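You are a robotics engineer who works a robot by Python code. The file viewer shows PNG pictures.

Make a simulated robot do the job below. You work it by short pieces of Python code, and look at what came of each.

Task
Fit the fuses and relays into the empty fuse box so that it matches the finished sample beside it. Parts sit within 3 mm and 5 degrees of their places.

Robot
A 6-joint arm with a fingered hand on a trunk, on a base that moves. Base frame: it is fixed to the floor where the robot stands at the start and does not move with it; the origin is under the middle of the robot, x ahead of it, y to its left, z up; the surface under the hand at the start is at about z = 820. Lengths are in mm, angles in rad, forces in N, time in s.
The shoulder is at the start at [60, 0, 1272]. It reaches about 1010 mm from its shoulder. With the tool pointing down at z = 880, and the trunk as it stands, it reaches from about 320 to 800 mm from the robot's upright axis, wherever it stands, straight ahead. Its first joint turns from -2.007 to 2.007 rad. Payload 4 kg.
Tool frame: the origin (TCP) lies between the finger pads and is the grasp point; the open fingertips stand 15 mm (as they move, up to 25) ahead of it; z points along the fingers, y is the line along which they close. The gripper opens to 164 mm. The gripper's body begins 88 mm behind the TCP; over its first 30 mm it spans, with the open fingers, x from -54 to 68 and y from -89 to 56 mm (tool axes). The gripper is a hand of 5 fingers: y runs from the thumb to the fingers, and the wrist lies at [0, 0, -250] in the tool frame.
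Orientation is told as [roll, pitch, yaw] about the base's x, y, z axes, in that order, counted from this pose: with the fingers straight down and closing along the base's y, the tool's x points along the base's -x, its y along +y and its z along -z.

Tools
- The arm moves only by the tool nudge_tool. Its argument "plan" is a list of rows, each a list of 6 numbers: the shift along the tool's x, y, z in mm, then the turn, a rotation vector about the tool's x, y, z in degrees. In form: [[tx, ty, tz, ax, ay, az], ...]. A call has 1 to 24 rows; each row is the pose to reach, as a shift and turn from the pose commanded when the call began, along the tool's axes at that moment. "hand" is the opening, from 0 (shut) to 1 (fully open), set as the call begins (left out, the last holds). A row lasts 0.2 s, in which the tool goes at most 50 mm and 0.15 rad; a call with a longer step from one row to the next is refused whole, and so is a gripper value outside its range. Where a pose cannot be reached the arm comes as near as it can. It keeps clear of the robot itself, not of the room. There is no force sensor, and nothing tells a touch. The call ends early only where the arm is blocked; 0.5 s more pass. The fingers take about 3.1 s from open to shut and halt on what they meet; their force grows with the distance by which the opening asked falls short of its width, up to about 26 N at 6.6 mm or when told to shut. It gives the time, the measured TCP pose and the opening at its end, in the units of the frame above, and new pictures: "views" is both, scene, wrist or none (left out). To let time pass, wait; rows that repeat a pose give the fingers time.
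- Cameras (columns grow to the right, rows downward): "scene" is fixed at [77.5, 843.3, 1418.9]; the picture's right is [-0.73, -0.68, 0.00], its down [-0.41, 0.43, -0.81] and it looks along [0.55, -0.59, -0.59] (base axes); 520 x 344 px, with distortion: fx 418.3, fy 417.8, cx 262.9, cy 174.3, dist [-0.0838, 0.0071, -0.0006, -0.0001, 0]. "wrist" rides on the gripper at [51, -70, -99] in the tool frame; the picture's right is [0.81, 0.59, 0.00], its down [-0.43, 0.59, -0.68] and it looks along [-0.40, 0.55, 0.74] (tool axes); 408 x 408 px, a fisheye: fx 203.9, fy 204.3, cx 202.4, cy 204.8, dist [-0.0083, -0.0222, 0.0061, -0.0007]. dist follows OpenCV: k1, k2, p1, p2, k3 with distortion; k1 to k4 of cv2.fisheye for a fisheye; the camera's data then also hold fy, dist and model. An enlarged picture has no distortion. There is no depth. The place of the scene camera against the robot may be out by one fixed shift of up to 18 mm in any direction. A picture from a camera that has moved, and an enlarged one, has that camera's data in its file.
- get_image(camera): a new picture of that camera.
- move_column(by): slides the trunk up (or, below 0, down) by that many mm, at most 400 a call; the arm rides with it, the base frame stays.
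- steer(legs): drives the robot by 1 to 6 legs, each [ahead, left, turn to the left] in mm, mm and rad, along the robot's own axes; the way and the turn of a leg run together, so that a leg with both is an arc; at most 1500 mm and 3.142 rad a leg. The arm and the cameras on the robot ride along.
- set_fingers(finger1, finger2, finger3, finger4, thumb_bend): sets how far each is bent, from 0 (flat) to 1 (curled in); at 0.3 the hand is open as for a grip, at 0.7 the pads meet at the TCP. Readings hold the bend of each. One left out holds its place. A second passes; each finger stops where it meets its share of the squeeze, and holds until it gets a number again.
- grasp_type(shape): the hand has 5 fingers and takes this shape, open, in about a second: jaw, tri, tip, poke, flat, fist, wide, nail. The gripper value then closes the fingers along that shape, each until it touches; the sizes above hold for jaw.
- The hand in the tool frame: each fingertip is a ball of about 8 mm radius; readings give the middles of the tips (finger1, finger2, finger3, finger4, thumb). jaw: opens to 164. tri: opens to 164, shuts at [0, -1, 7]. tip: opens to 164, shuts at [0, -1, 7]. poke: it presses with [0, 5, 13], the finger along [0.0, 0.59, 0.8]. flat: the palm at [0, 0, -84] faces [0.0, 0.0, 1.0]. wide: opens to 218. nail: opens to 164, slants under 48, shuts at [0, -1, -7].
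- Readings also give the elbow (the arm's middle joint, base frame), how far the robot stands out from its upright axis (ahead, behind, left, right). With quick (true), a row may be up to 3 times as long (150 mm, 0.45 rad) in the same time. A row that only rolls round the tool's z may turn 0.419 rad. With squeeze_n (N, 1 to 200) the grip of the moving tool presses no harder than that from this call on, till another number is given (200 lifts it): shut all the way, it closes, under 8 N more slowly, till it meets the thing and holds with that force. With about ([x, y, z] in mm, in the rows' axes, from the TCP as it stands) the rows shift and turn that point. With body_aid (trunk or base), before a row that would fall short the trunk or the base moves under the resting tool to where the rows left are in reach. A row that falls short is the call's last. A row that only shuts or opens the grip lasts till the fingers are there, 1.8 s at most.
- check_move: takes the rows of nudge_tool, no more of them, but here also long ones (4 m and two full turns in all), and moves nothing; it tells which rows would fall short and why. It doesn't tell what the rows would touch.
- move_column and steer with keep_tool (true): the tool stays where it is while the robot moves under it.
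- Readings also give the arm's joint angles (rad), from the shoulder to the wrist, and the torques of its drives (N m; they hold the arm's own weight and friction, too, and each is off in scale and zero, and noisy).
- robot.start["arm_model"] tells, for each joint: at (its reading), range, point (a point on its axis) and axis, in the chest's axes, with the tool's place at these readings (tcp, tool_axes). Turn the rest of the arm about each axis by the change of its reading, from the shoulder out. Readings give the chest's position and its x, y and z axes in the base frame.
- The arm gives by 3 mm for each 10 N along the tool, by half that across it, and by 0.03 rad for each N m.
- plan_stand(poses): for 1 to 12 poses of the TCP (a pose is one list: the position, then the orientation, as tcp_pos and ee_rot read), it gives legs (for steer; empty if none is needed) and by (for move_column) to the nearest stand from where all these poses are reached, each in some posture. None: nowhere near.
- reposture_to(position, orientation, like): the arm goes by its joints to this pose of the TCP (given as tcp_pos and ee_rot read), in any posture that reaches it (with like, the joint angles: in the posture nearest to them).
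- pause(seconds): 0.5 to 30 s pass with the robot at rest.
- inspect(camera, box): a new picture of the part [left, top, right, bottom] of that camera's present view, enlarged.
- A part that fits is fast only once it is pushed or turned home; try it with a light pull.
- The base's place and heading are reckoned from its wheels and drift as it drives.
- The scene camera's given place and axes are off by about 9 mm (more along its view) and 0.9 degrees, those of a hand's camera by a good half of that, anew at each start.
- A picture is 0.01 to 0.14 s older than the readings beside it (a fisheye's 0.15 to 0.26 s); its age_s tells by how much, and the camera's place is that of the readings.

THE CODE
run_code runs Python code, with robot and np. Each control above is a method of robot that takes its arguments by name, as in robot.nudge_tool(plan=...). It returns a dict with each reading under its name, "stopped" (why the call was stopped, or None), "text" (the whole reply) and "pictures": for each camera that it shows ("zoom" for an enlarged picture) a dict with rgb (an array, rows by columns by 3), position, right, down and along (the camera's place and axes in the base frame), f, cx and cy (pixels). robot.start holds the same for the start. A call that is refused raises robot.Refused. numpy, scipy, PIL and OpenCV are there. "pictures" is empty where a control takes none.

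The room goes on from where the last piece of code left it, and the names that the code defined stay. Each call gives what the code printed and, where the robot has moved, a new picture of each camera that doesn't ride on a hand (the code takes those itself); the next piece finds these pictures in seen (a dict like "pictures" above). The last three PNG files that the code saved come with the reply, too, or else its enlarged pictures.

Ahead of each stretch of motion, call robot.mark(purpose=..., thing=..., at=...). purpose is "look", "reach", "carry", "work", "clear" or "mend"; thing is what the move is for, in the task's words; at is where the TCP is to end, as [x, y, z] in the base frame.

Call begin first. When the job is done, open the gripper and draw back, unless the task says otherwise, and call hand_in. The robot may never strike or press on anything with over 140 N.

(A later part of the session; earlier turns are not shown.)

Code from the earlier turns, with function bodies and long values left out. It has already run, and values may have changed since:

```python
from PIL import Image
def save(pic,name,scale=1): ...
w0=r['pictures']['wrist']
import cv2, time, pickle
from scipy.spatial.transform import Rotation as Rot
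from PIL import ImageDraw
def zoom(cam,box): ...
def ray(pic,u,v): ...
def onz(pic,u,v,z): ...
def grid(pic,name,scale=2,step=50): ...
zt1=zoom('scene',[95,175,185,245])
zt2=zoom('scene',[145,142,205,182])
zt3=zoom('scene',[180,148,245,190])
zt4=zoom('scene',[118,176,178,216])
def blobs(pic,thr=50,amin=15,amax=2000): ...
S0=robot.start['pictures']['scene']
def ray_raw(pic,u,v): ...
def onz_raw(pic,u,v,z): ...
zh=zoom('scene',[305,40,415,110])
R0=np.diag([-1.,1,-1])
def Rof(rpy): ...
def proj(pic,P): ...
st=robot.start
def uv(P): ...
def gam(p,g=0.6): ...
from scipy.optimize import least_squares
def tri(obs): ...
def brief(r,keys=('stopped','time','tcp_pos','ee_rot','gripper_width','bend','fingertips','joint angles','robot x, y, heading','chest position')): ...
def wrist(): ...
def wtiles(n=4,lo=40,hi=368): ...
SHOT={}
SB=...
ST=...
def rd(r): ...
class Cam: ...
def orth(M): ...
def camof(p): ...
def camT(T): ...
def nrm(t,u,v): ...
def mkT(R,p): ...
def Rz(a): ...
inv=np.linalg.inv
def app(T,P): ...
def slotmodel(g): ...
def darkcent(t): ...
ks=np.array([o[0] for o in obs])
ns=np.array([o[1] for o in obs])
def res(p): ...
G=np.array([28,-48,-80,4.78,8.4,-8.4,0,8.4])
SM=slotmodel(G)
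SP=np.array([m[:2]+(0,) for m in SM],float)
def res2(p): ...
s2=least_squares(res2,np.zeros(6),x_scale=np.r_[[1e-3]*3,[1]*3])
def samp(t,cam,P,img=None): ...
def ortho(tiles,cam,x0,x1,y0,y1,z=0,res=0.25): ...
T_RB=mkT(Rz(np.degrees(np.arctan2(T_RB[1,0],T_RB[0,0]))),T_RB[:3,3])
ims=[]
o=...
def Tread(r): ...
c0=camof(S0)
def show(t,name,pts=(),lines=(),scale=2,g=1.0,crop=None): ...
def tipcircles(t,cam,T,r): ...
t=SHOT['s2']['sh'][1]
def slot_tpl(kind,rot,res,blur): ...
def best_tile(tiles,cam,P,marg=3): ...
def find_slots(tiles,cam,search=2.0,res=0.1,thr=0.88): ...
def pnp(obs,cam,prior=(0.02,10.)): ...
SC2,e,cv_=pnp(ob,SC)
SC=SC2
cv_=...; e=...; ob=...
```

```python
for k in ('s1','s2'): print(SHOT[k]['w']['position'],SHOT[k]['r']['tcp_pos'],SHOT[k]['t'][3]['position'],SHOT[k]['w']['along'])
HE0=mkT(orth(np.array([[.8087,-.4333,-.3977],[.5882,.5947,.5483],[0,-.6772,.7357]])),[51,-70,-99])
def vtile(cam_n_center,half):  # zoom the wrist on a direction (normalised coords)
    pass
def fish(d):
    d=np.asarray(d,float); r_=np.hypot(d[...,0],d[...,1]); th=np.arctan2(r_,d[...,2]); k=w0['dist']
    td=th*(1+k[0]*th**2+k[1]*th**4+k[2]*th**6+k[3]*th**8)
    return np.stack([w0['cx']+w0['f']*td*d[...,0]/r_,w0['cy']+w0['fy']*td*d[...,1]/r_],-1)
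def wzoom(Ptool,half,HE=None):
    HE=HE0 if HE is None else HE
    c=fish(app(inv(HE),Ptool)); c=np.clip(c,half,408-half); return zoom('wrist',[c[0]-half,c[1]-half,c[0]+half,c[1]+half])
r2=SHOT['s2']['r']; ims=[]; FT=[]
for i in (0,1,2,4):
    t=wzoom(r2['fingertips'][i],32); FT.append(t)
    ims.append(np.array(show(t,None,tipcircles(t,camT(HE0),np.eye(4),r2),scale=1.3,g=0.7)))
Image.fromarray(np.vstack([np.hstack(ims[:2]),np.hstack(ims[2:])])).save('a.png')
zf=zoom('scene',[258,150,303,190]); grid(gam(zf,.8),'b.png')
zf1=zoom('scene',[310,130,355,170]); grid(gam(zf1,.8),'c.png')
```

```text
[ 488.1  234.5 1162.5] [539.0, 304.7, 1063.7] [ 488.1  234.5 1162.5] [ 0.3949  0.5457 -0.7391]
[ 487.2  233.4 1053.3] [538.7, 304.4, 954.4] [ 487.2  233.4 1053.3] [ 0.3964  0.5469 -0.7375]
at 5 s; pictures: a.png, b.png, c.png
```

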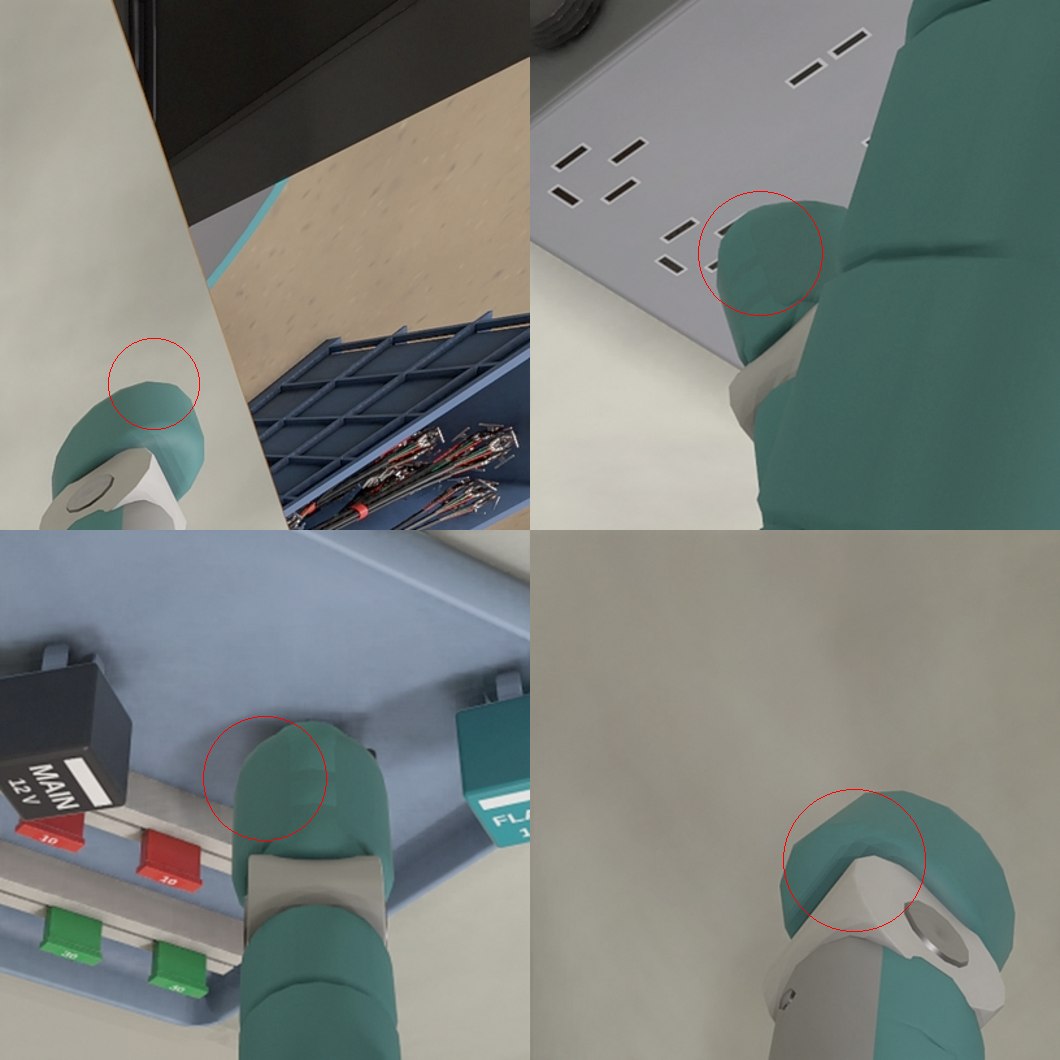

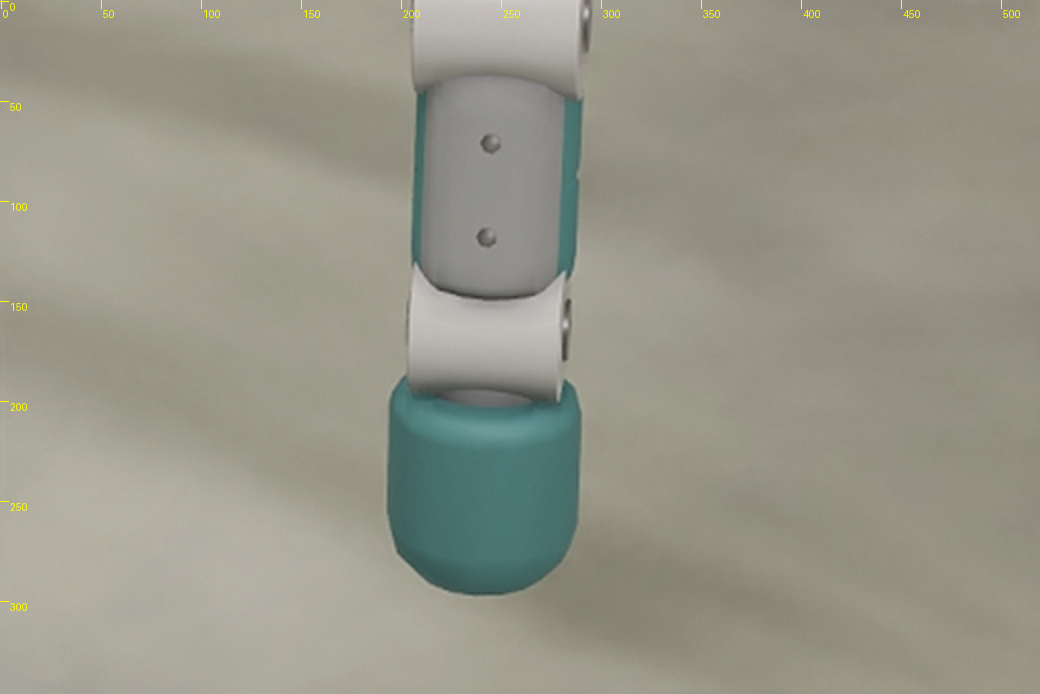

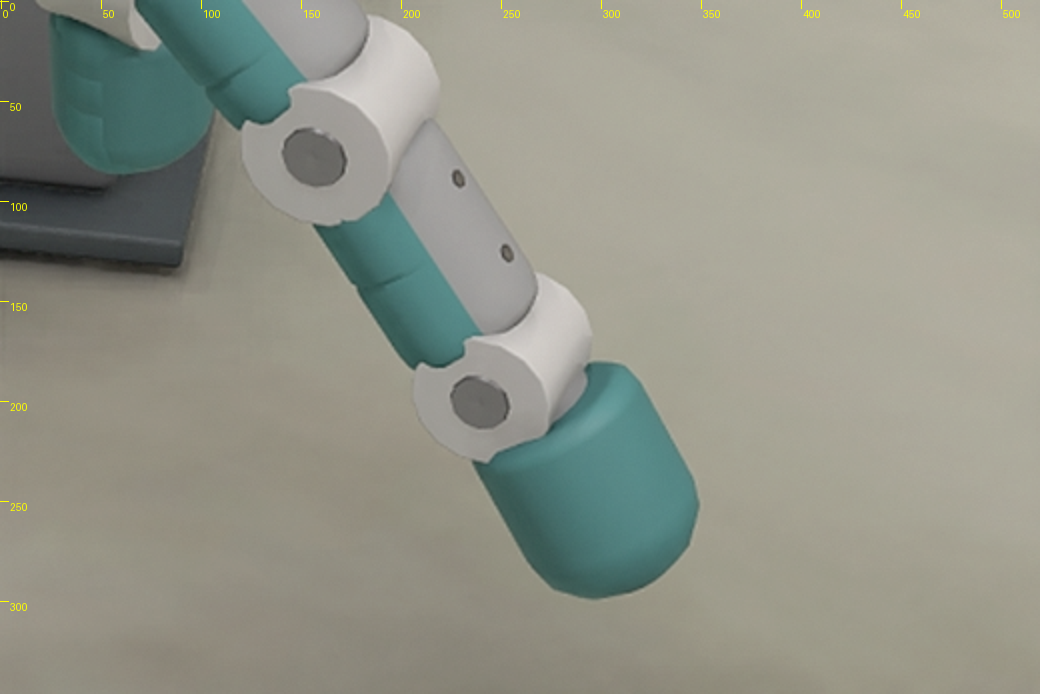

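```python
from scipy.ndimage import gaussian_filter1d
import itertools
def box_edges(c,h,r,camo,crease=False,tag='',step=1.2,skip=None):
    # returns samples: (edge id, fraction) evaluated later
    out=[]; c=np.array(c,float); h=np.array(h,float)
    for ax in range(3):
        a,b=[i for i in range(3) if i!=ax]
        for sa,sb in itertools.product((-1,1),(-1,1)):
            e=c.copy(); e[a]+=sa*(h[a]-r); e[b]+=sb*(h[b]-r)
            d=camo-e; dn=np.linalg.norm(d); fa=sa*d[a]/dn; fb=sb*d[b]/dn
            if fa<0 and fb<0: continue
            sil=not(fa>0 and fb>0)
            if not sil and not crease: continue
            if min(abs(fa),abs(fb))<0.04: continue
            if skip and skip(ax,a,sa,b,sb): continue
            L=h[ax]-r-min(0.8,0.25*h[ax]); n=max(1,int(2*L/step))
            for fr in (np.linspace(-1,1,n)*L/h[ax] if n>1 else [0.]): out.append((ax,a,sa,b,sb,fr,sil))
    return out
def box_pts(samples,c,h,r,camo):
    S=np.array(samples,float); n=len(S); ii=np.arange(n); ax=S[:,0].astype(int); a=S[:,1].astype(int); b=S[:,3].astype(int)
    h=np.array(h,float); P=np.tile(np.array(c,float),(n,1)); t=np.zeros((n,3)); t[ii,ax]=1
    P[ii,ax]+=S[:,5]*h[ax]; P[ii,a]+=S[:,2]*(h[a]-r); P[ii,b]+=S[:,4]*(h[b]-r)
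    o=np.zeros((n,3)); o[ii,a]=S[:,2]; o[ii,b]=S[:,4]; o/=np.sqrt(2)
    nn=np.cross(t,P-camo); nn/=np.linalg.norm(nn,axis=1)[:,None]; nn*=np.sign((nn*o).sum(1))[:,None]
    P=P+r*np.where(S[:,6:7]>0,nn,o)
    return P,t
def hits_box(P,camo,c,h,shrink=0.15):
    d=camo-P; c=np.array(c); h=np.array(h)-shrink
    with np.errstate(divide='ignore',invalid='ignore'):
        t1=(c-h-P)/d; t2=(c+h-P)/d
    lo=np.minimum(t1,t2).max(1); hi=np.maximum(t1,t2).min(1)
    return (hi>np.maximum(lo,1e-4))
def hits_caps(P,camo,caps):
    m=np.zeros(len(P),bool); d=camo-P; L=np.linalg.norm(d,axis=1); d=d/L[:,None]
    for A,B,r in caps:
        for s in np.linspace(0,1,max(2,int(np.linalg.norm(B-A)/3)+1)):
            q=A+s*(B-A)-P; tt=np.clip((q*d).sum(1),0,L); m|=np.linalg.norm(q-tt[:,None]*d,axis=1)<r
    return m
RD=dict(a=14.,H=25.,r=1.0,b0=7.3,b1=11.8,bw=11.3,bl=11.)
def relay_parts(D):
    ps=[dict(c=(0,0,D['H']/2),h=(D['a'],D['a'],D['H']/2),r=D['r'],tag='body',solid=True),
        dict(c=((D['b0']+D['b1'])/2,0,D['H']),h=((D['b1']-D['b0'])/2,D['bw'],0.),r=0.,tag='bar',flat=True,w=1.5)]
    return ps
def part_samples(ps,camo):
    out=[]
    for p in ps:
        if p.get('flat'):
            fa=p.get('axis',2); s=[]
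            for ax in [i for i in range(3) if i!=fa]:
                a=[i for i in range(3) if i not in(fa,ax)][0]; L=p['h'][ax]-0.5
                for sa in(-1,1):
                    for fr in np.linspace(-1,1,max(2,int(2*L/p.get('step',1.0))))*L/p['h'][ax]: s.append((ax,a,sa,fa,1,fr,0))
        else: s=box_edges(p['c'],p['h'],p['r'],camo,p.get('crease',False),step=p.get('step',1.2),skip=p.get('skip'))
        out.append(s)
    return out
def part_pts(ps,ss,camo):
    Ps,Ts,W,I=[],[],[],[]
    for i,(p,s) in enumerate(zip(ps,ss)):
        if not s: continue
        P,t=box_pts(s,p['c'],p['h'],p['r'],camo); Ps.append(P); Ts.append(t); W+= [p.get('w',1.)]*len(P); I+=[i]*len(P)
    return np.vstack(Ps),np.vstack(Ts),np.array(W),np.array(I)
def measure(view,T,ps,search,gmin=10):
    cam=view['cam']; camo=app(inv(T),cam.o); ss=part_samples(ps,camo); P,t,W,I=part_pts(ps,ss,camo)
    ok=np.ones(len(P),bool)
    for i,p in enumerate(ps):
        if p.get('solid'): ok&=~(hits_box(P,camo,p['c'],p['h'],0.1+p['r']*.45)&(I!=i))
    Pw=app(T,P); tw=t@T[:3,:3].T
    if view.get('caps'): ok&=~hits_caps(Pw,cam.o,view['caps'])
    for Tb,c,h in view.get('boxes',()): ok&=~hits_box(app(inv(Tb),Pw),app(inv(Tb),cam.o),c,h,-0.3)
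    if view.get('zmin') is not None: ok&=Pw[:,2]>view['zmin']
    n0=cam.n(Pw); tn=cam.n(Pw+0.1*tw)-n0; tn/=np.linalg.norm(tn,axis=1)[:,None]; nn=np.c_[-tn[:,1],tn[:,0]]
    dist=(Pw-cam.o)@cam.R[:,2]; meas=np.full(len(P),np.nan); gs=np.zeros(len(P)); mm=np.ones(len(P))
    for j in np.where(ok)[0]:
        tl=best_tile(view['tiles'],cam,Pw[j],marg=8)
        if tl is None: continue
        mmpp=dist[j]/tl['f']; mm[j]=dist[j]/min(tl['f'],view.get('fmax',2510))
        K=int(np.ceil(search/mmpp/0.5))+6; s=np.arange(-K,K+1)*0.5; kt=max(1,int(0.45/mmpp)); a=np.arange(-kt,kt+1)
        c=n0[j]*tl['f']+[tl['cx'],tl['cy']]; xy=(c+s[:,None,None]*nn[j]+a[None,:,None]*tn[j]).astype(np.float32)
        if 'f32' not in tl: tl['f32']=(255*(tl['rgb']/255.)**0.8).astype(np.float32)
        pr=cv2.remap(tl['f32'],xy[...,0],xy[...,1],cv2.INTER_LINEAR,borderMode=cv2.BORDER_REPLICATE).mean(1)
        sig=max(1.6,1.6*mm[j]/mmpp)
        g=np.linalg.norm(gaussian_filter1d(pr,sig,axis=0,order=1),axis=1)*sig*2.5
        pk=[i for i in range(5,len(g)-5) if g[i]>=g[i-1] and g[i]>g[i+1] and g[i]>gmin]
        if not pk: continue
        i=max(pk,key=lambda i:g[i]**0.7*np.exp(-0.5*(s[i]*mmpp/(0.7*search))**2))
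        di=.5*(g[i-1]-g[i+1])/(g[i-1]-2*g[i]+g[i+1]); meas[j]=(s[i]+di*.5)/tl['f']; gs[j]=g[i]
    ok&=np.isfinite(meas)
    return dict(ss=ss,ok=ok,nm=n0+nn*meas[:,None],nn=nn,dist=dist,sg=np.hypot(0.04,0.25*mm)*np.sqrt(1+(15/np.maximum(gs,1))**2)/W,cam=cam,I=I)
def edge_res(m,T,ps):
    cam=m['cam']; P,_,_,_=part_pts(ps,m['ss'],app(inv(T),cam.o)); ok=m['ok']
    return (((cam.n(app(T,P))-m['nm'])*m['nn']).sum(1)*m['dist']/m['sg'])[ok]
def dT(p): return mkT(Rot.from_rotvec(np.radians(p[3:6])).as_matrix(),p[:3])
def fit_pose(views,T0,ps,searches=(2.,1.,.5,.35),prior=(5,5,5,5,5,10),Tp=None):
    T=T0.copy(); Tp=T0 if Tp is None else Tp
    for s in searches:
        ms=[measure(v,T,ps,s*v.get('sm',1)) for v in views]
        def f(p):
            Tn=T@dT(p); E=inv(Tp)@Tn
            return np.concatenate([edge_res(m,Tn,ps) for m in ms]+[np.r_[E[:3,3],Rot.from_matrix(E[:3,:3]).as_rotvec(degrees=True)]/np.array(prior)])
        k=max(1.,s*4)
        def rho(z):
            o=np.vstack([k*k*np.log1p(z/k/k),1/(1+z/k/k),-1/(1+z/k/k)**2/k/k]); o[0,-6:]=z[-6:]; o[1,-6:]=1; o[2,-6:]=0; return o
        so=least_squares(f,np.zeros(6),loss=rho,diff_step=None,x_scale=0.1); T=T@dT(so.x)
    cov=np.linalg.pinv(so.jac.T@so.jac)
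    info=dict(n=[int(m['ok'].sum()) for m in ms],inl=[int((abs(edge_res(m,T,ps))<2).sum()) for m in ms],sd=np.round(np.sqrt(np.diag(cov)),2),ms=ms)
    return T,info
def overlay(view,T,ps,m=None,size=520,half=None,g=0.8,extra=None):
    cam=view['cam']; c=app(T,np.array(ps[0]['c'],float)); half=half or 1.9*max(ps[0]['h'])+3
    # virtual camera looking at the part, upright
    z=c-cam.o; D=np.linalg.norm(z); z/=D; x=np.cross(z,[0,0,1.]); x/=np.linalg.norm(x); y=np.cross(z,x)
    vc=Cam(np.c_[x,y,z],cam.o); f=size/2/half*D; vt=dict(f=f,cx=size/2,cy=size/2)
    uu,vv=np.meshgrid(np.arange(size),np.arange(size)); P=cam.o+((uu-size/2)/f)[...,None]*x*D+((vv-size/2)/f)[...,None]*y*D+z*D
    out=np.zeros((size,size,3),np.float32)
    for t in sorted(view['tiles'],key=lambda t:t['f']):
        s=samp(t,cam,P); ok=np.isfinite(s).all(2); out[ok]=s[ok]
    im=Image.fromarray((255*(out/255)**g).astype(np.uint8)); d=ImageDraw.Draw(im)
    camo=app(inv(T),cam.o)
    if m is not None or extra!='none':
        ss=m['ss'] if m else part_samples(ps,camo); Pp,_,_,_=part_pts(ps,ss,camo); px=vc.px(vt,app(T,Pp))
        good=np.zeros(len(px),bool)
        if m: good[np.where(m['ok'])[0][abs(edge_res(m,T,ps))<2]]=True
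        for j,(a,b) in enumerate(px):
            col=(0,255,0) if good[j] else ((255,0,255) if (m is None or m['ok'][j]) else (255,255,0))
            d.rectangle([a-.5,b-.5,a+.5,b+.5],fill=col)
    if extra is not None and not isinstance(extra,str):
        for Pq,rr in extra:
            a,b=vc.px(vt,Pq); q=max(1.5,rr*f/np.linalg.norm(Pq-cam.o)); d.ellipse([a-q,b-q,a+q,b+q],outline=(255,60,0))
    return np.array(im)
def mosaic(ims,name,cols=2):
    while len(ims)%cols: ims=ims+[ims[0]*0]
    Image.fromarray(np.vstack([np.hstack(ims[i:i+cols]) for i in range(0,len(ims),cols)])).save(name)
def pose_str(T):
    e=Rot.from_matrix(T[:3,:3]).as_euler('ZYX',degrees=True); return 'p=%s yaw=%.2f pitch=%.2f roll=%.2f'%(np.round(T[:3,3],2),e[0],e[1],e[2])
# initial relay poses from clicks: top centre, bar centre
clicks=dict(L1=(zt3,(119,100),(148,93)),L2=(zt3,(211,179),(237,186)),F1=(zt3,(368,111),(353,126)),M1=(zt1,(418,45),(422,56)),M2=(ST[5],(166,78),(161,98)),F2=(ST[5],(253,196),(283,179)))
REL={}
for k,(t,a,b) in clicks.items():
    A=SC.onz(nrm(t,*a),-1); B=SC.onz(nrm(t,*b),-1); yaw=np.degrees(np.arctan2(*(B-A)[1::-1])); REL[k]=mkT(Rz(yaw),A-[0,0,25]); print(k,pose_str(REL[k]),np.linalg.norm(B-A))
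vS=dict(cam=SC,tiles=ST)
mosaic([overlay(vS,REL[k],relay_parts(RD),size=400) for k in REL],'a.png',3)
v1=dict(cam=SHOT['s1']['cam'],tiles=SHOT['s1']['t'],fmax=1224)
mosaic([overlay(v1,REL[k],relay_parts(RD),size=400) for k in REL],'b.png',3)
```

```text
L1 p=[ 214.   -233.36  -26.  ] yaw=-131.07 pitch=0.00 roll=0.00 8.915619123658097
L2 p=[ 167.91 -210.    -26.  ] yaw=-179.21 pitch=0.00 roll=0.00 8.591163117122251
F1 p=[ 143.79 -258.84  -26.  ] yaw=88.74 pitch=0.00 roll=0.00 8.6332466168061
M1 p=[ 209.2  -131.23  -26.  ] yaw=136.89 pitch=0.00 roll=0.00 8.702542496106837
M2 p=[197.51 -58.57 -26.  ] yaw=117.81 pitch=0.00 roll=0.00 8.233280949650666
F2 p=[148.33 -29.7  -26.  ] yaw=-110.61 pitch=0.00 roll=0.00 9.182030663042614
at 5 s; pictures: a.png, b.png
```

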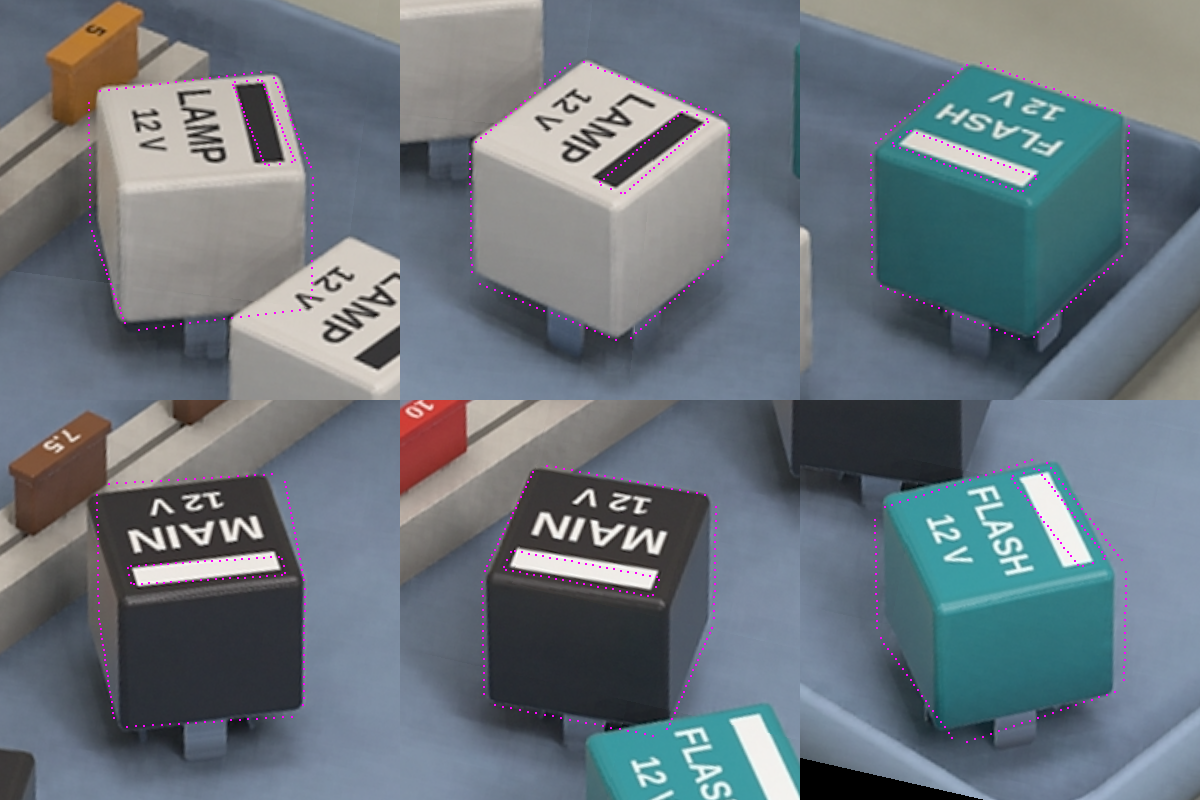

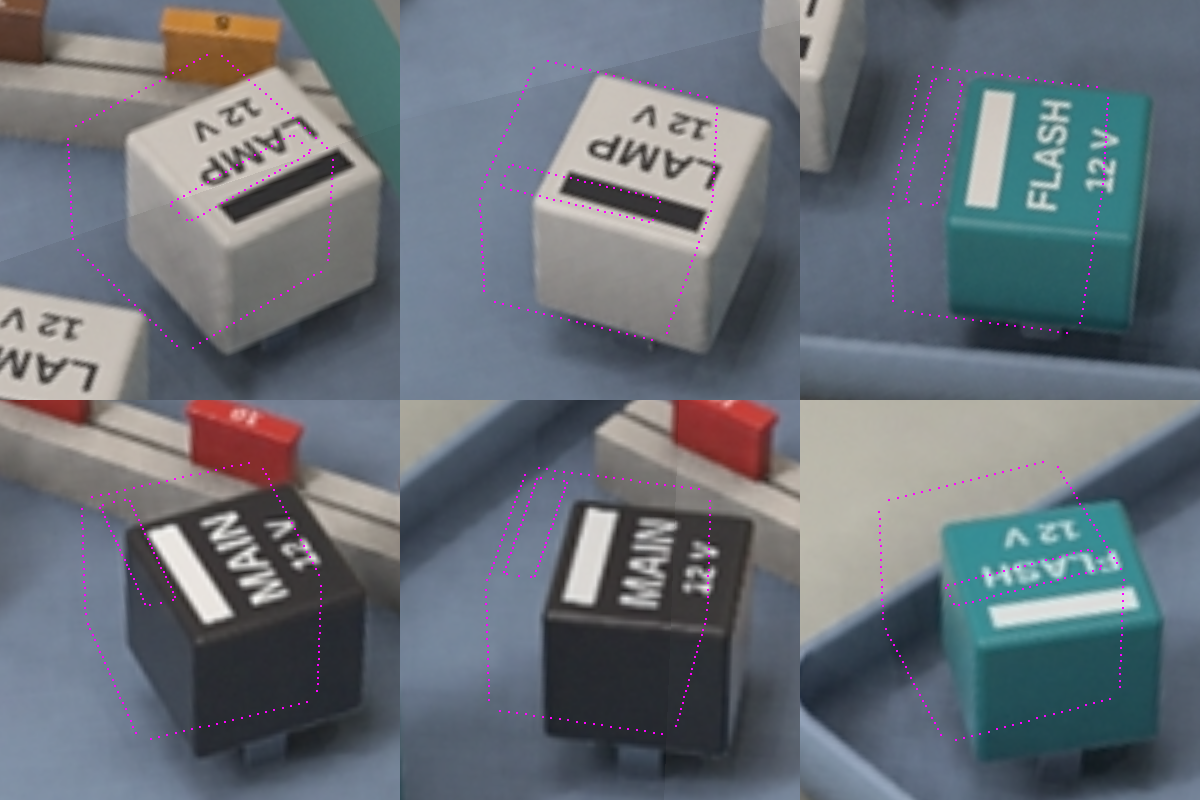

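```python
for k,(t,a,b) in clicks.items():
    A=SC.onz(nrm(t,*a),-7); REL[k][:3,3]=A-[0,0,25]
v2=dict(cam=SHOT['s2']['cam'],tiles=SHOT['s2']['t']+FT,fmax=1224)
def others(k,poses,D=None):
    D=D or RD
    return [(T,(0,0,D['H']/2),(D['a'],D['a'],D['H']/2)) for kk,T in poses.items() if kk!=k]
INF={}
def fit_all(searches):
    for k in REL:
        vs=[dict(vS,boxes=others(k,REL)),dict(v1,boxes=others(k,REL))]
        T0=REL[k]; Tp=mkT(Rz(np.degrees(np.arctan2(T0[1,0],T0[0,0]))),T0[:3,3])
        REL[k],INF[k]=fit_pose(vs,Tp,relay_parts(RD),searches=searches,prior=(5,5,5,.01,.01,10)); print(k,pose_str(REL[k]),INF[k]['n'],INF[k]['inl'])
fit_all((2.5,1.5,1,.7))
def fit_dims(D,keys,mk,items,fixed_prior=None):
    # items: list of (T, ms, prior)
    def f(p):
        D2=dict(D); D2.update({k:D[k]+p[i] for i,k in enumerate(keys)}); ps=mk(D2); out=[]
        for j,(T,ms,pr) in enumerate(items):
            q=p[len(keys)+6*j:len(keys)+6*j+6]; out+=[edge_res(m,T@dT(q),ps) for m in ms]+[q/np.array(pr)]
        return np.concatenate(out+[p[:len(keys)]/2])
    so=least_squares(f,np.zeros(len(keys)+6*len(items)),loss='soft_l1',f_scale=1,x_scale=0.1)
    sd=np.sqrt(np.diag(np.linalg.pinv(so.jac.T@so.jac)))
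    D2=dict(D); D2.update({k:round(D[k]+so.x[i],3) for i,k in enumerate(keys)}); print({k:(D2[k],round(sd[i],2)) for i,k in enumerate(keys)})
    return D2,[T@dT(so.x[len(keys)+6*j:len(keys)+6*j+6]) for j,(T,_,_) in enumerate(items)]
for it in range(2):
    RD,Ts=fit_dims(RD,['a','H','r','b0','b1','bw'],relay_parts,[(REL[k],INF[k]['ms'],(5,5,5,.001,.001,10)) for k in REL])
    for k,T in zip(REL,Ts): REL[k]=T
    fit_all((.7,.5))
mosaic([overlay(vS,REL[k],relay_parts(RD),INF[k]['ms'][0],size=400) for k in REL],'a.png',3)
mosaic([overlay(v1,REL[k],relay_parts(RD),INF[k]['ms'][1],size=400) for k in REL],'b.png',3)
```

```text
L1 p=[ 219.3  -239.97  -31.44] yaw=-136.65 pitch=-0.03 roll=-0.00 [148, 162] [54, 72]
L2 p=[ 172.73 -216.8   -31.15] yaw=177.58 pitch=-0.02 roll=-0.01 [161, 161] [56, 104]
F1 p=[ 147.88 -266.31  -31.36] yaw=90.14 pitch=-0.02 roll=0.00 [162, 125] [76, 82]
M1 p=[ 214.63 -135.95  -31.06] yaw=141.61 pitch=-0.02 roll=0.01 [160, 161] [105, 75]
M2 p=[203.06 -64.21 -31.45] yaw=120.35 pitch=-0.02 roll=-0.01 [158, 156] [87, 76]
F2 p=[153.65 -34.51 -31.49] yaw=-120.15 pitch=-0.02 roll=-0.00 [159, 161] [76, 111]
{'a': (np.float64(14.057), np.float64(0.01)), 'H': (np.float64(25.491), np.float64(0.03)), 'r': (np.float64(2.175), np.float64(0.04)), 'b0': (np.float64(6.72), np.float64(0.01)), 'b1': (np.float64(11.262), np.float64(0.01)), 'bw': (np.float64(10.704), np.float64(0.02))}
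L1 p=[ 219.13 -240.22  -31.98] yaw=-135.79 pitch=-0.00 roll=-0.00 [137, 150] [103, 144]
L2 p=[ 172.43 -216.76  -31.67] yaw=176.95 pitch=-0.00 roll=-0.00 [150, 150] [116, 112]
F1 p=[ 148.03 -265.84  -31.79] yaw=90.50 pitch=-0.00 roll=-0.00 [150, 116] [134, 99]
M1 p=[ 214.32 -135.74  -31.66] yaw=142.17 pitch=-0.00 roll=0.00 [149, 149] [138, 112]
M2 p=[202.89 -63.82 -32.  ] yaw=120.12 pitch=-0.00 roll=-0.00 [143, 145] [134, 124]
F2 p=[153.6  -34.98 -31.89] yaw=-119.84 pitch=0.00 roll=-0.00 [149, 148] [140, 137]
{'a': (np.float64(14.063), np.float64(0.01)), 'H': (np.float64(25.526), np.float64(0.03)), 'r': (np.float64(2.227), np.float64(0.04)), 'b0': (np.float64(6.7), np.float64(0.01)), 'b1': (np.float64(11.245), np.float64(0.01)), 'bw': (np.float64(10.685), np.float64(0.02))}
L1 p=[ 219.12 -240.23  -32.01] yaw=-135.78 pitch=-0.00 roll=-0.00 [137, 150] [102, 141]
L2 p=[ 172.42 -216.76  -31.7 ] yaw=176.93 pitch=-0.00 roll=-0.00 [150, 150] [122, 115]
F1 p=[ 148.04 -265.82  -31.81] yaw=90.50 pitch=-0.00 roll=-0.00 [150, 116] [134, 94]
M1 p=[ 214.31 -135.73  -31.69] yaw=142.18 pitch=-0.00 roll=0.00 [149, 149] [138, 114]
M2 p=[202.88 -63.81 -32.03] yaw=120.12 pitch=-0.00 roll=-0.00 [143, 144] [135, 125]
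F2 p=[153.6  -34.99 -31.92] yaw=-119.84 pitch=0.00 roll=-0.00 [149, 148] [137, 137]
at 5 s; pictures: a.png, b.png
```

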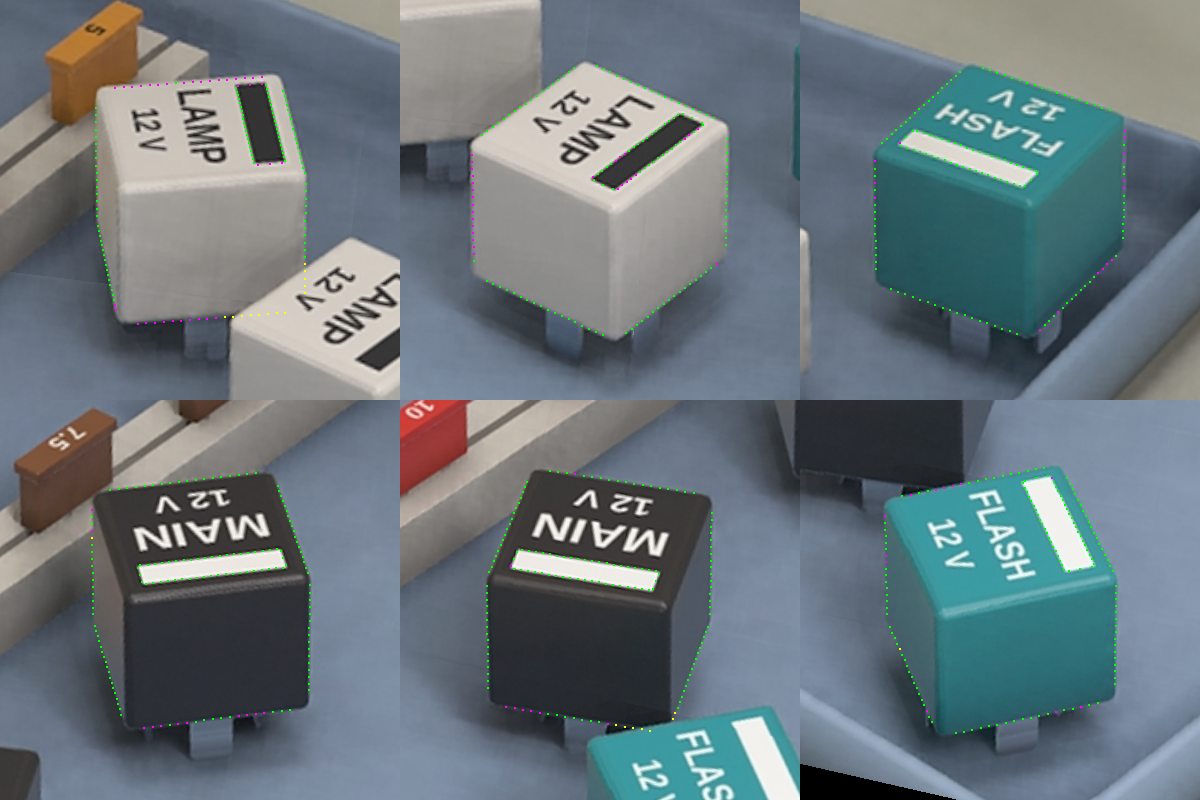

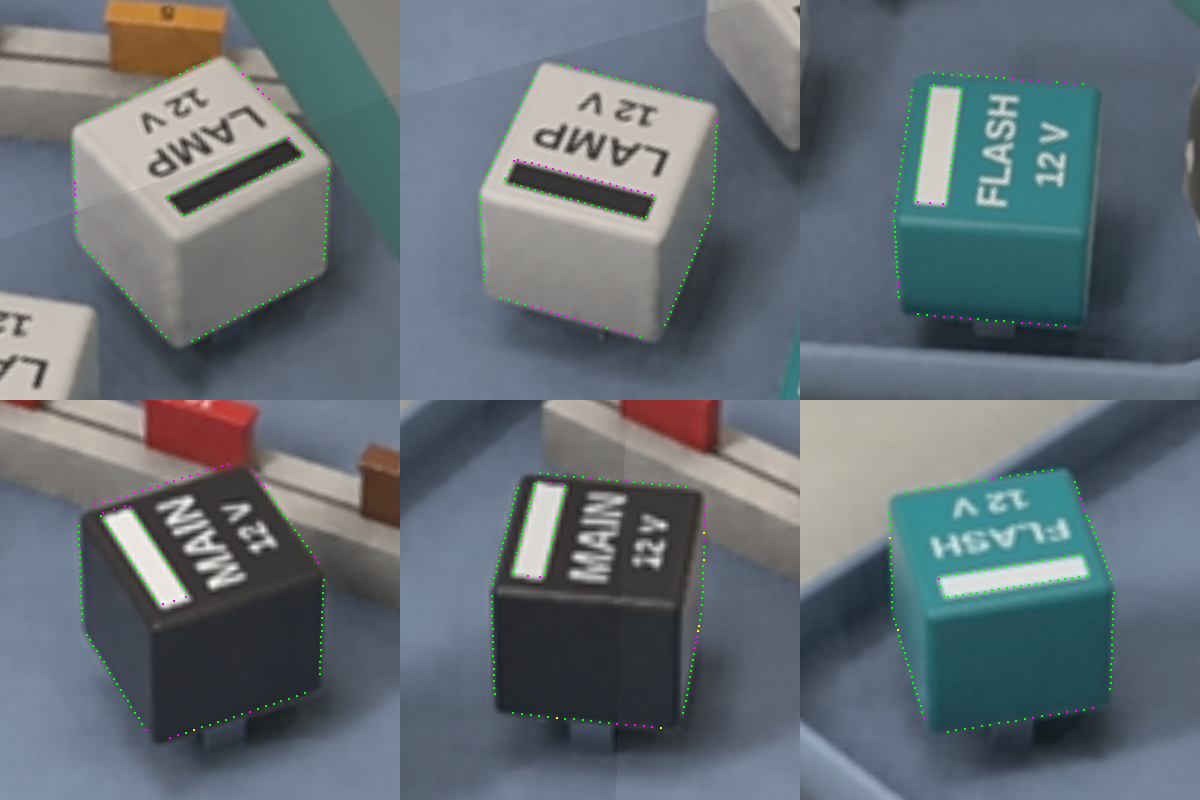

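```python
FD=dict(bx=9.0,by=2.1,H=12.3,cx=9.6,cy=2.6,ch=1.6,l0=2.2,l1=7.4,bl=6.5,bt=0.32)
def fuse_parts(D,blades=False):
    hb=D['H']-D['ch']
    ps=[dict(c=(0,0,hb/2),h=(D['bx'],D['by'],hb/2),r=0.0,tag='body',solid=True,crease=True,step=0.8,skip=lambda ax,a,sa,b,sb: ax!=2 and sb>0),
        dict(c=(0,0,hb+D['ch']/2),h=(D['cx'],D['cy'],D['ch']/2),r=0.0,tag='cap',solid=True,crease=False,step=0.8)]
    if blades:
        for s in(-1,1): ps.append(dict(c=(s*(D['l0']+D['l1'])/2,0,-D['bl']/2),h=((D['l1']-D['l0'])/2,D['bt'],D['bl']/2),r=0.,tag='blade',solid=True,step=0.7,w=0.7,skip=lambda ax,a,sa,b,sb: ax==1 or (ax!=2 and sb>0)))
    return ps
fc=dict(blue1=(zt2,210,69),blue2=(zt2,135,136),blue3=(zt2,55,204),orange1=(zt2,370,109),orange2=(zt2,297,178),brown1=(zt2,221,250),brown2=(zt4,374,35),red1=(zt4,289,114),red2=(zt4,199,199),red3=(zt4,104,290),yellow2=(zt4,119,64),green1=(zt4,25,146),green2=(zt1,110,138))
FUS={}
for k,(t,a,b) in fc.items():
    n=nrm(t,a,b); A=SC.onz(n,-17.5); FUS[k]=mkT(Rz(91.3),A-[0,0,12.3])
FUS['yellow1']=mkT(Rz(91.3),(FUS['blue3'][:3,3]+FUS['yellow2'][:3,3])/2)
for k in FUS: print(k,pose_str(FUS[k]))
ks_=['blue3','yellow1','yellow2','green1','green2','red3']
mosaic([overlay(vS,FUS[k],fuse_parts(FD),size=400) for k in ks_],'a.png',3)
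mosaic([overlay(v1,FUS[k],fuse_parts(FD),size=400) for k in ks_],'b.png',3)
```

```text
blue1 p=[ 313.31 -264.52  -29.8 ] yaw=91.30 pitch=0.00 roll=0.00
blue2 p=[ 312.03 -226.22  -29.8 ] yaw=91.30 pitch=0.00 roll=0.00
blue3 p=[ 311.79 -188.95  -29.8 ] yaw=91.30 pitch=0.00 roll=0.00
orange1 p=[ 258.26 -265.97  -29.8 ] yaw=91.30 pitch=0.00 roll=0.00
orange2 p=[ 257.37 -227.68  -29.8 ] yaw=91.30 pitch=0.00 roll=0.00
brown1 p=[ 256.44 -189.9   -29.8 ] yaw=91.30 pitch=0.00 roll=0.00
brown2 p=[ 255.26 -151.41  -29.8 ] yaw=91.30 pitch=0.00 roll=0.00
red1 p=[ 254.73 -114.01  -29.8 ] yaw=91.30 pitch=0.00 roll=0.00
red2 p=[253.87 -76.26 -29.8 ] yaw=91.30 pitch=0.00 roll=0.00
red3 p=[252.7  -38.41 -29.8 ] yaw=91.30 pitch=0.00 roll=0.00
yellow2 p=[ 309.41 -112.7   -29.8 ] yaw=91.30 pitch=0.00 roll=0.00
green1 p=[308.63 -74.81 -29.8 ] yaw=91.30 pitch=0.00 roll=0.00
green2 p=[307.58 -36.84 -29.8 ] yaw=91.30 pitch=0.00 roll=0.00
yellow1 p=[ 310.6  -150.83  -29.8 ] yaw=91.30 pitch=0.00 roll=0.00
at 5 s; pictures: a.png, b.png
```

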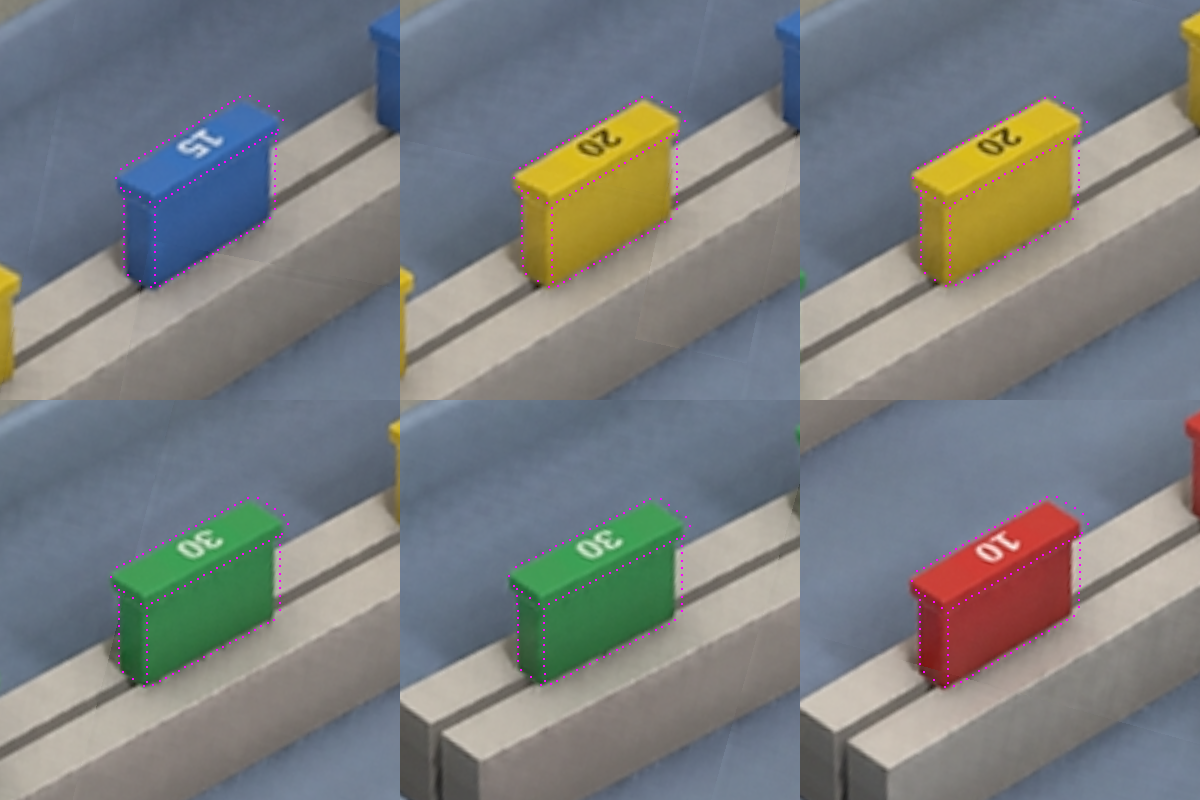

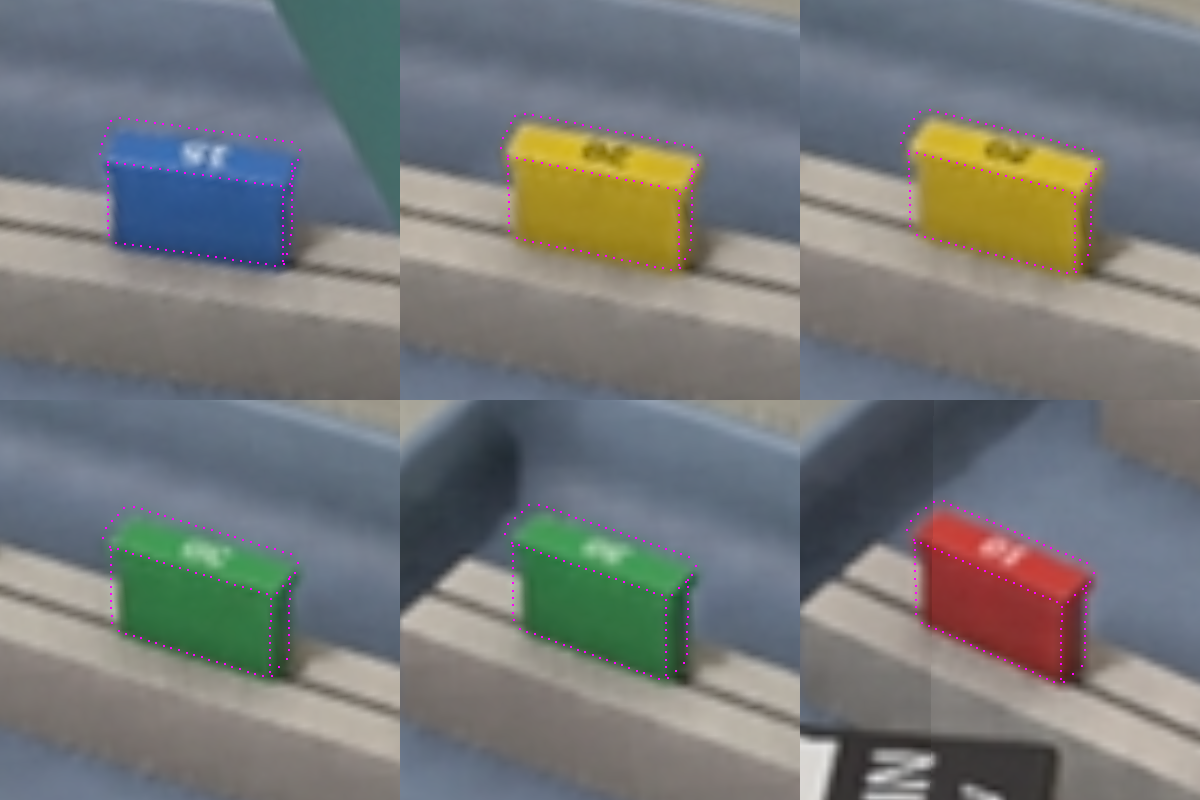

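```python
offs={0:(6,44),1:(20,12),2:(46,2),4:(50,5)}
tipn={}
for (i,o),t in zip(offs.items(),FT):
    p=camT(HE0).px(t,np.array(r2['fingertips'][i]))+np.array(o)/1.3; tipn[i]=nrm(t,*p)
# scene observations of ball centres (s1,s2)
sobs=[('s1',1,0,(870/2,421/2)),('s1',1,1,(469/2,541/2)),('s1',1,2,(127/2,386/2)),('s1',1,3,(322/2,211/2)),('s1',1,4,(732/2,229/2)),('s2',1,0,(951/2,383/2)),('s2',1,1,(543/2,519/2)),('s2',1,2,(267/2,372/2))]
def res(p):
    HE=HE0@dT(p[:6]); TBR=inv(T_RB@dT(p[6:12])); out=[p[:3]/5,p[3:6]/.4,p[9:11]/.05,[p[11]/.5]]
    for i,n in tipn.items():
        P=np.array(r2['fingertips'][i]); out.append((camT(HE).n(P)-n)*app(inv(HE),P)[2]/1.2)
    TT={}
    for j,k in enumerate(('s1','s2')):
        q=p[12+6*j:18+6*j]; TT[k]=TBR@Tread(SHOT[k]['r'])@dT(q); out+=[q[:3]/.6,q[3:]/.12]
        E=inv(SHOT[k]['cam'].T())@TT[k]@HE; out+=[E[:3,3]/.7,Rot.from_matrix(E[:3,:3]).as_rotvec(degrees=True)/.12]
    for k,ti,i,px in sobs:
        P=app(TT[k],SHOT[k]['r']['fingertips'][i]); out.append((SC.n(P)-nrm(SHOT[k]['sh'][ti],*px))*780/1.0)
    return np.concatenate(out)
so=least_squares(res,np.zeros(24)); print(np.round(so.x,2)); print(np.round(so.fun,1)); print(np.round(np.sqrt(np.diag(inv(so.jac.T@so.jac)))[:12],2))
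HE=HE0@dT(so.x[:6]); T_RB2=T_RB@dT(so.x[6:12]); print(np.round(HE,3)); print(pose_str(T_RB2))
```

```text
[-5.31e+00 -1.27e+00 -6.02e+00 -8.00e-02 -1.90e-01 -2.40e-01  3.90e+00
  1.23e+01  2.86e+00  1.00e-02  1.00e-02 -5.00e-02 -1.00e-01 -1.50e-01
 -2.90e-01  4.00e-02 -4.00e-02  0.00e+00  1.00e-01  1.50e-01  2.90e-01
  1.00e-02 -1.00e-02 -1.00e-02]
[-1.1 -0.3 -1.2 -0.2 -0.5 -0.6  0.1  0.1 -0.1 -1.3 -0.8 -0.1 -0.6 -0.4
 -0.9  2.9  3.9 -0.2 -0.3 -0.5  0.3 -0.4  0.   0.6  0.6  2.6 -0.4  0.6
 -0.1  0.2  0.3  0.5  0.1 -0.1 -0.1  0.2  0.4  0.7 -0.1  0.  -0.1 -1.1
 -0.4  0.1 -1.5  1.9  0.4  0.8 -0.1  1.4  0.  -0.3 -0.1 -0.3 -1.3  1.8
 -0.2]
[0.68 0.56 0.48 0.12 0.16 0.17 0.98 0.8  0.68 0.05 0.05 0.21]
[[ 8.09000e-01 -4.29000e-01 -4.01000e-01  4.96470e+01]
 [ 5.87000e-01  5.97000e-01  5.47000e-01 -7.71740e+01]
 [ 5.00000e-03 -6.78000e-01  7.35000e-01 -1.02568e+02]
 [ 0.00000e+00  0.00000e+00  0.00000e+00  1.00000e+00]]
p=[478.06 527.08 866.67] yaw=17.97 pitch=0.01 roll=0.01
at 5 s; pictures: none, as the robot has not moved
```

```python
T_RB=T_RB2
def Tq(q):  # q: x,y,z,yaw(deg),tilt about box x, tilt about box y (deg)  -> tool pose in box frame
    return mkT(Rot.from_rotvec(np.radians([q[4],q[5],0])).as_matrix()@Rz(q[3])@R0,q[:3])
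def qof(T,near=-90):
    z=-T[:3,2]; ax=np.cross([0,0,1.],z); s=np.linalg.norm(ax); rv=ax/s*np.arcsin(s) if s>1e-9 else np.zeros(3)
    Ry=Rot.from_rotvec(-rv).as_matrix()@T[:3,:3]@R0; yaw=np.degrees(np.arctan2(Ry[1,0],Ry[0,0])); yaw+=360*np.round((near-yaw)/360)
    return np.r_[T[:3,3],yaw,np.degrees(rv[:2])]
ROB=dict(Tc=mkT(Rof([-0.001,0.0005,0.0]),r2['tcp_pos']),r=r2,hand=1.0,yaw=-18)
def qcur(): return qof(inv(T_RB)@ROB['Tc'],ROB['yaw'])
def route(Q,vmax=40.,amax=7.6,blend=25.,nmin=1,ease=(1.5,2.0)):
    Q=[np.array(q,float) for q in Q]
    def met(d): return np.hypot(np.linalg.norm(d[...,:3],axis=-1)/vmax,0)*0+np.maximum(np.linalg.norm(d[...,:3],axis=-1)/vmax,np.linalg.norm(d[...,3:],axis=-1)/amax)
    pts=[Q[0]]
    for i in range(1,len(Q)-1):
        la=np.linalg.norm(Q[i][:3]-Q[i-1][:3]); lb=np.linalg.norm(Q[i+1][:3]-Q[i][:3]); b=blend[i-1] if np.ndim(blend) else blend
        A=Q[i]+(Q[i-1]-Q[i])*min(.5,b/max(la,1e-6)); B=Q[i]+(Q[i+1]-Q[i])*min(.5,b/max(lb,1e-6))
        for s in np.linspace(0,1,12): pts.append((1-s)**2*A+2*s*(1-s)*Q[i]+s*s*B)
    pts.append(Q[-1]); pts=np.array(pts); S=np.r_[0,np.cumsum(met(np.diff(pts,axis=0))+1e-9)]; L=S[-1]
    n=max(nmin,int(np.ceil(L+(ease[0]+ease[1])/2)))
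    tt=np.linspace(0,n,n*40+1); v=np.clip(np.minimum(tt/max(ease[0],1e-6),(n-tt)/max(ease[1],1e-6)),0,1); s=np.r_[0,np.cumsum((v[1:]+v[:-1])/2)]; s=s/s[-1]*L
    return np.array([np.interp(s[40::40],S,pts[:,j]) for j in range(6)]).T
def rows_of(path,Tc=None):
    Tc=ROB['Tc'] if Tc is None else Tc; rows=[]
    for q in path:
        D=inv(Tc)@T_RB@Tq(q); rows.append([float(x) for x in np.r_[D[:3,3],Rot.from_matrix(D[:3,:3]).as_rotvec(degrees=True)]])
    return rows
HIST=[]
def run(path,hand=None,verbose=True,**kw):
    path=list(path); assert len(path)<=24,len(path)
    if hand is not None: kw['hand']=float(hand); ROB['hand']=hand
    r=robot.nudge_tool(plan=rows_of(path),**kw)
    ROB['Tc']=T_RB@Tq(path[-1]); ROB['yaw']=path[-1][3]; ROB['r']=rd(r)
    qm=qof(inv(T_RB)@Tread(r),ROB['yaw']); HIST.append((np.array(path[-1]),qm,rd(r)))
    if verbose: print('t=%.1f rows=%d cmd'%(r['time'],len(path)),np.round(path[-1],2),'read-cmd',np.round(qm-path[-1],2),'w',r['gripper_width'])
    if r['stopped']: print('STOPPED',r['text']); raise RuntimeError('stopped')
    return r
def mark(purpose,thing,q): robot.mark(purpose=purpose,thing=thing,at=[round(float(x),1) for x in app(T_RB,np.array(q[:3]))])
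def yaw_of(T): return np.degrees(np.arctan2(T[1,0],T[0,0]))
def relay_grip(k,side=0,depth=8.,tipz=13.4):
    T=REL[k]; psi=yaw_of(T)-90+side; psi+=360*np.round((-90-psi)/360)
    p=T[:3,3]+Rz(psi)@np.array([0,2.3,0]); p[2]=-6.5-depth+tipz
    return np.r_[p,psi,0,0]
qg=relay_grip('F1'); qh=qg+[0,0,27,0,0,0]; q0=qcur(); print(q0,qg)
path=route([q0,np.r_[qh[:2],q0[2]-10,qh[3:]],qh],vmax=30,blend=50); print(np.round(path,1))
print(robot.check_move(plan=rows_of(path))['text'])
```

```text
[-1.10217501e+01 -2.30517397e+02  8.77566239e+01 -1.79680262e+01
 -5.28934626e-02  3.94443634e-02] [ 148.01862143 -263.52450343   -1.1           0.49624176    0.
    0.        ]
[[  -1.9 -232.4   87.2  -16.9   -0.     0. ]
 [  23.1 -237.6   85.6  -14.    -0.     0. ]
 [  50.4 -243.3   83.9  -10.8   -0.     0. ]
 [  77.6 -248.9   82.2   -7.7   -0.     0. ]
 [ 104.9 -254.6   80.3   -4.5   -0.     0. ]
 [ 131.5 -260.1   74.2   -1.4   -0.     0. ]
 [ 147.8 -263.5   53.8    0.5   -0.     0. ]
 [ 148.  -263.5   32.9    0.5    0.     0. ]
 [ 148.  -263.5   25.9    0.5    0.     0. ]]
every row is in reach
fingertips at the last pose, as now bent (base frame): [[606.0, 253.0, 902.0], [626.0, 373.0, 886.0], [726.0, 407.0, 886.0], [815.0, 323.0, 902.0], [728.0, 236.0, 886.0]]
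at 5 s; pictures: scene
```

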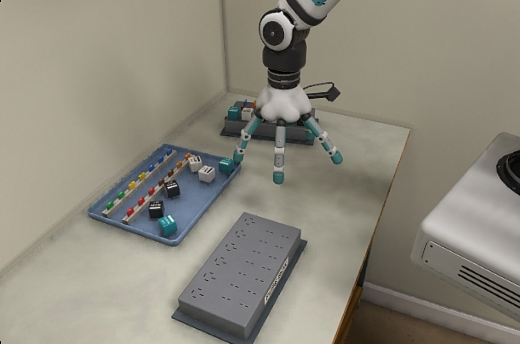

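```python
qh=qg+[0,0,30,0,0,0]
path=route([q0,np.r_[qh[:2],q0[2]-10,qh[3:]],qh],vmax=26,blend=50)
mark('reach','FLASH relay',qg)
r=run(path,hand=0.25); brief(r)
def sfull(P):
    d=SC.n(P); K=np.array([[S0['f'],0,S0['cx']],[0,S0['fy'],S0['cy']],[0,0,1]])
    return cv2.projectPoints(np.r_[d,1.][None],np.zeros(3),np.zeros(3),K,S0['dist'])[0][0,0]
def szoom(P,half=24):
    c=sfull(P); hw=half*1.5; c=np.clip(c,[hw,half],[520-hw,344-half]); return zoom('scene',[c[0]-hw,c[1]-half,c[0]+hw,c[1]+half])
def Ttool(): return inv(T_RB)@Tread(ROB['r'])
w=wrist(); save(w,'a.png',2)
Tt=Ttool(); tw=wzoom([0,0,22],62,HE); tsx=szoom(app(Tt,[0,0,20]),30)
show(tw,'b.png',tipcircles(tw,camT(HE),np.eye(4),ROB['r']),g=.8); show(tsx,'c.png',tipcircles(tsx,SC,Tt,ROB['r']),g=.8)
```

```text
t=8.1 rows=10 cmd [ 148.02 -263.52   28.9     0.5     0.      0.  ] read-cmd [-1.05 -1.42  1.68 -0.07 -0.18  0.34] w 40.2
stopped : None
time : 8.1
tcp_pos : [699.6, 320.4, 897.2]
ee_rot : [-0.003, 0.006, 0.321]
gripper_width : 40.2
bend : [0.0, 0.6, 0.6, 0.0, 0.6]
fingertips : [[113.4, -36.0, -10.3], [17.2, 23.0, 6.8], [-17.2, 22.8, 7.4], [-113.3, -36.5, -10.9], [-0.2, -29.5, 6.9]]
joint angles : [-0.162, 0.806, 0.0, 1.471, -0.002, 0.867, -1.726]
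robot x, y, heading : [32.3, 219.7, -0.001]
chest position : [35.2, 220.6, 1163.2]
at 8 s; pictures: scene, a.png, b.png, c.png
```

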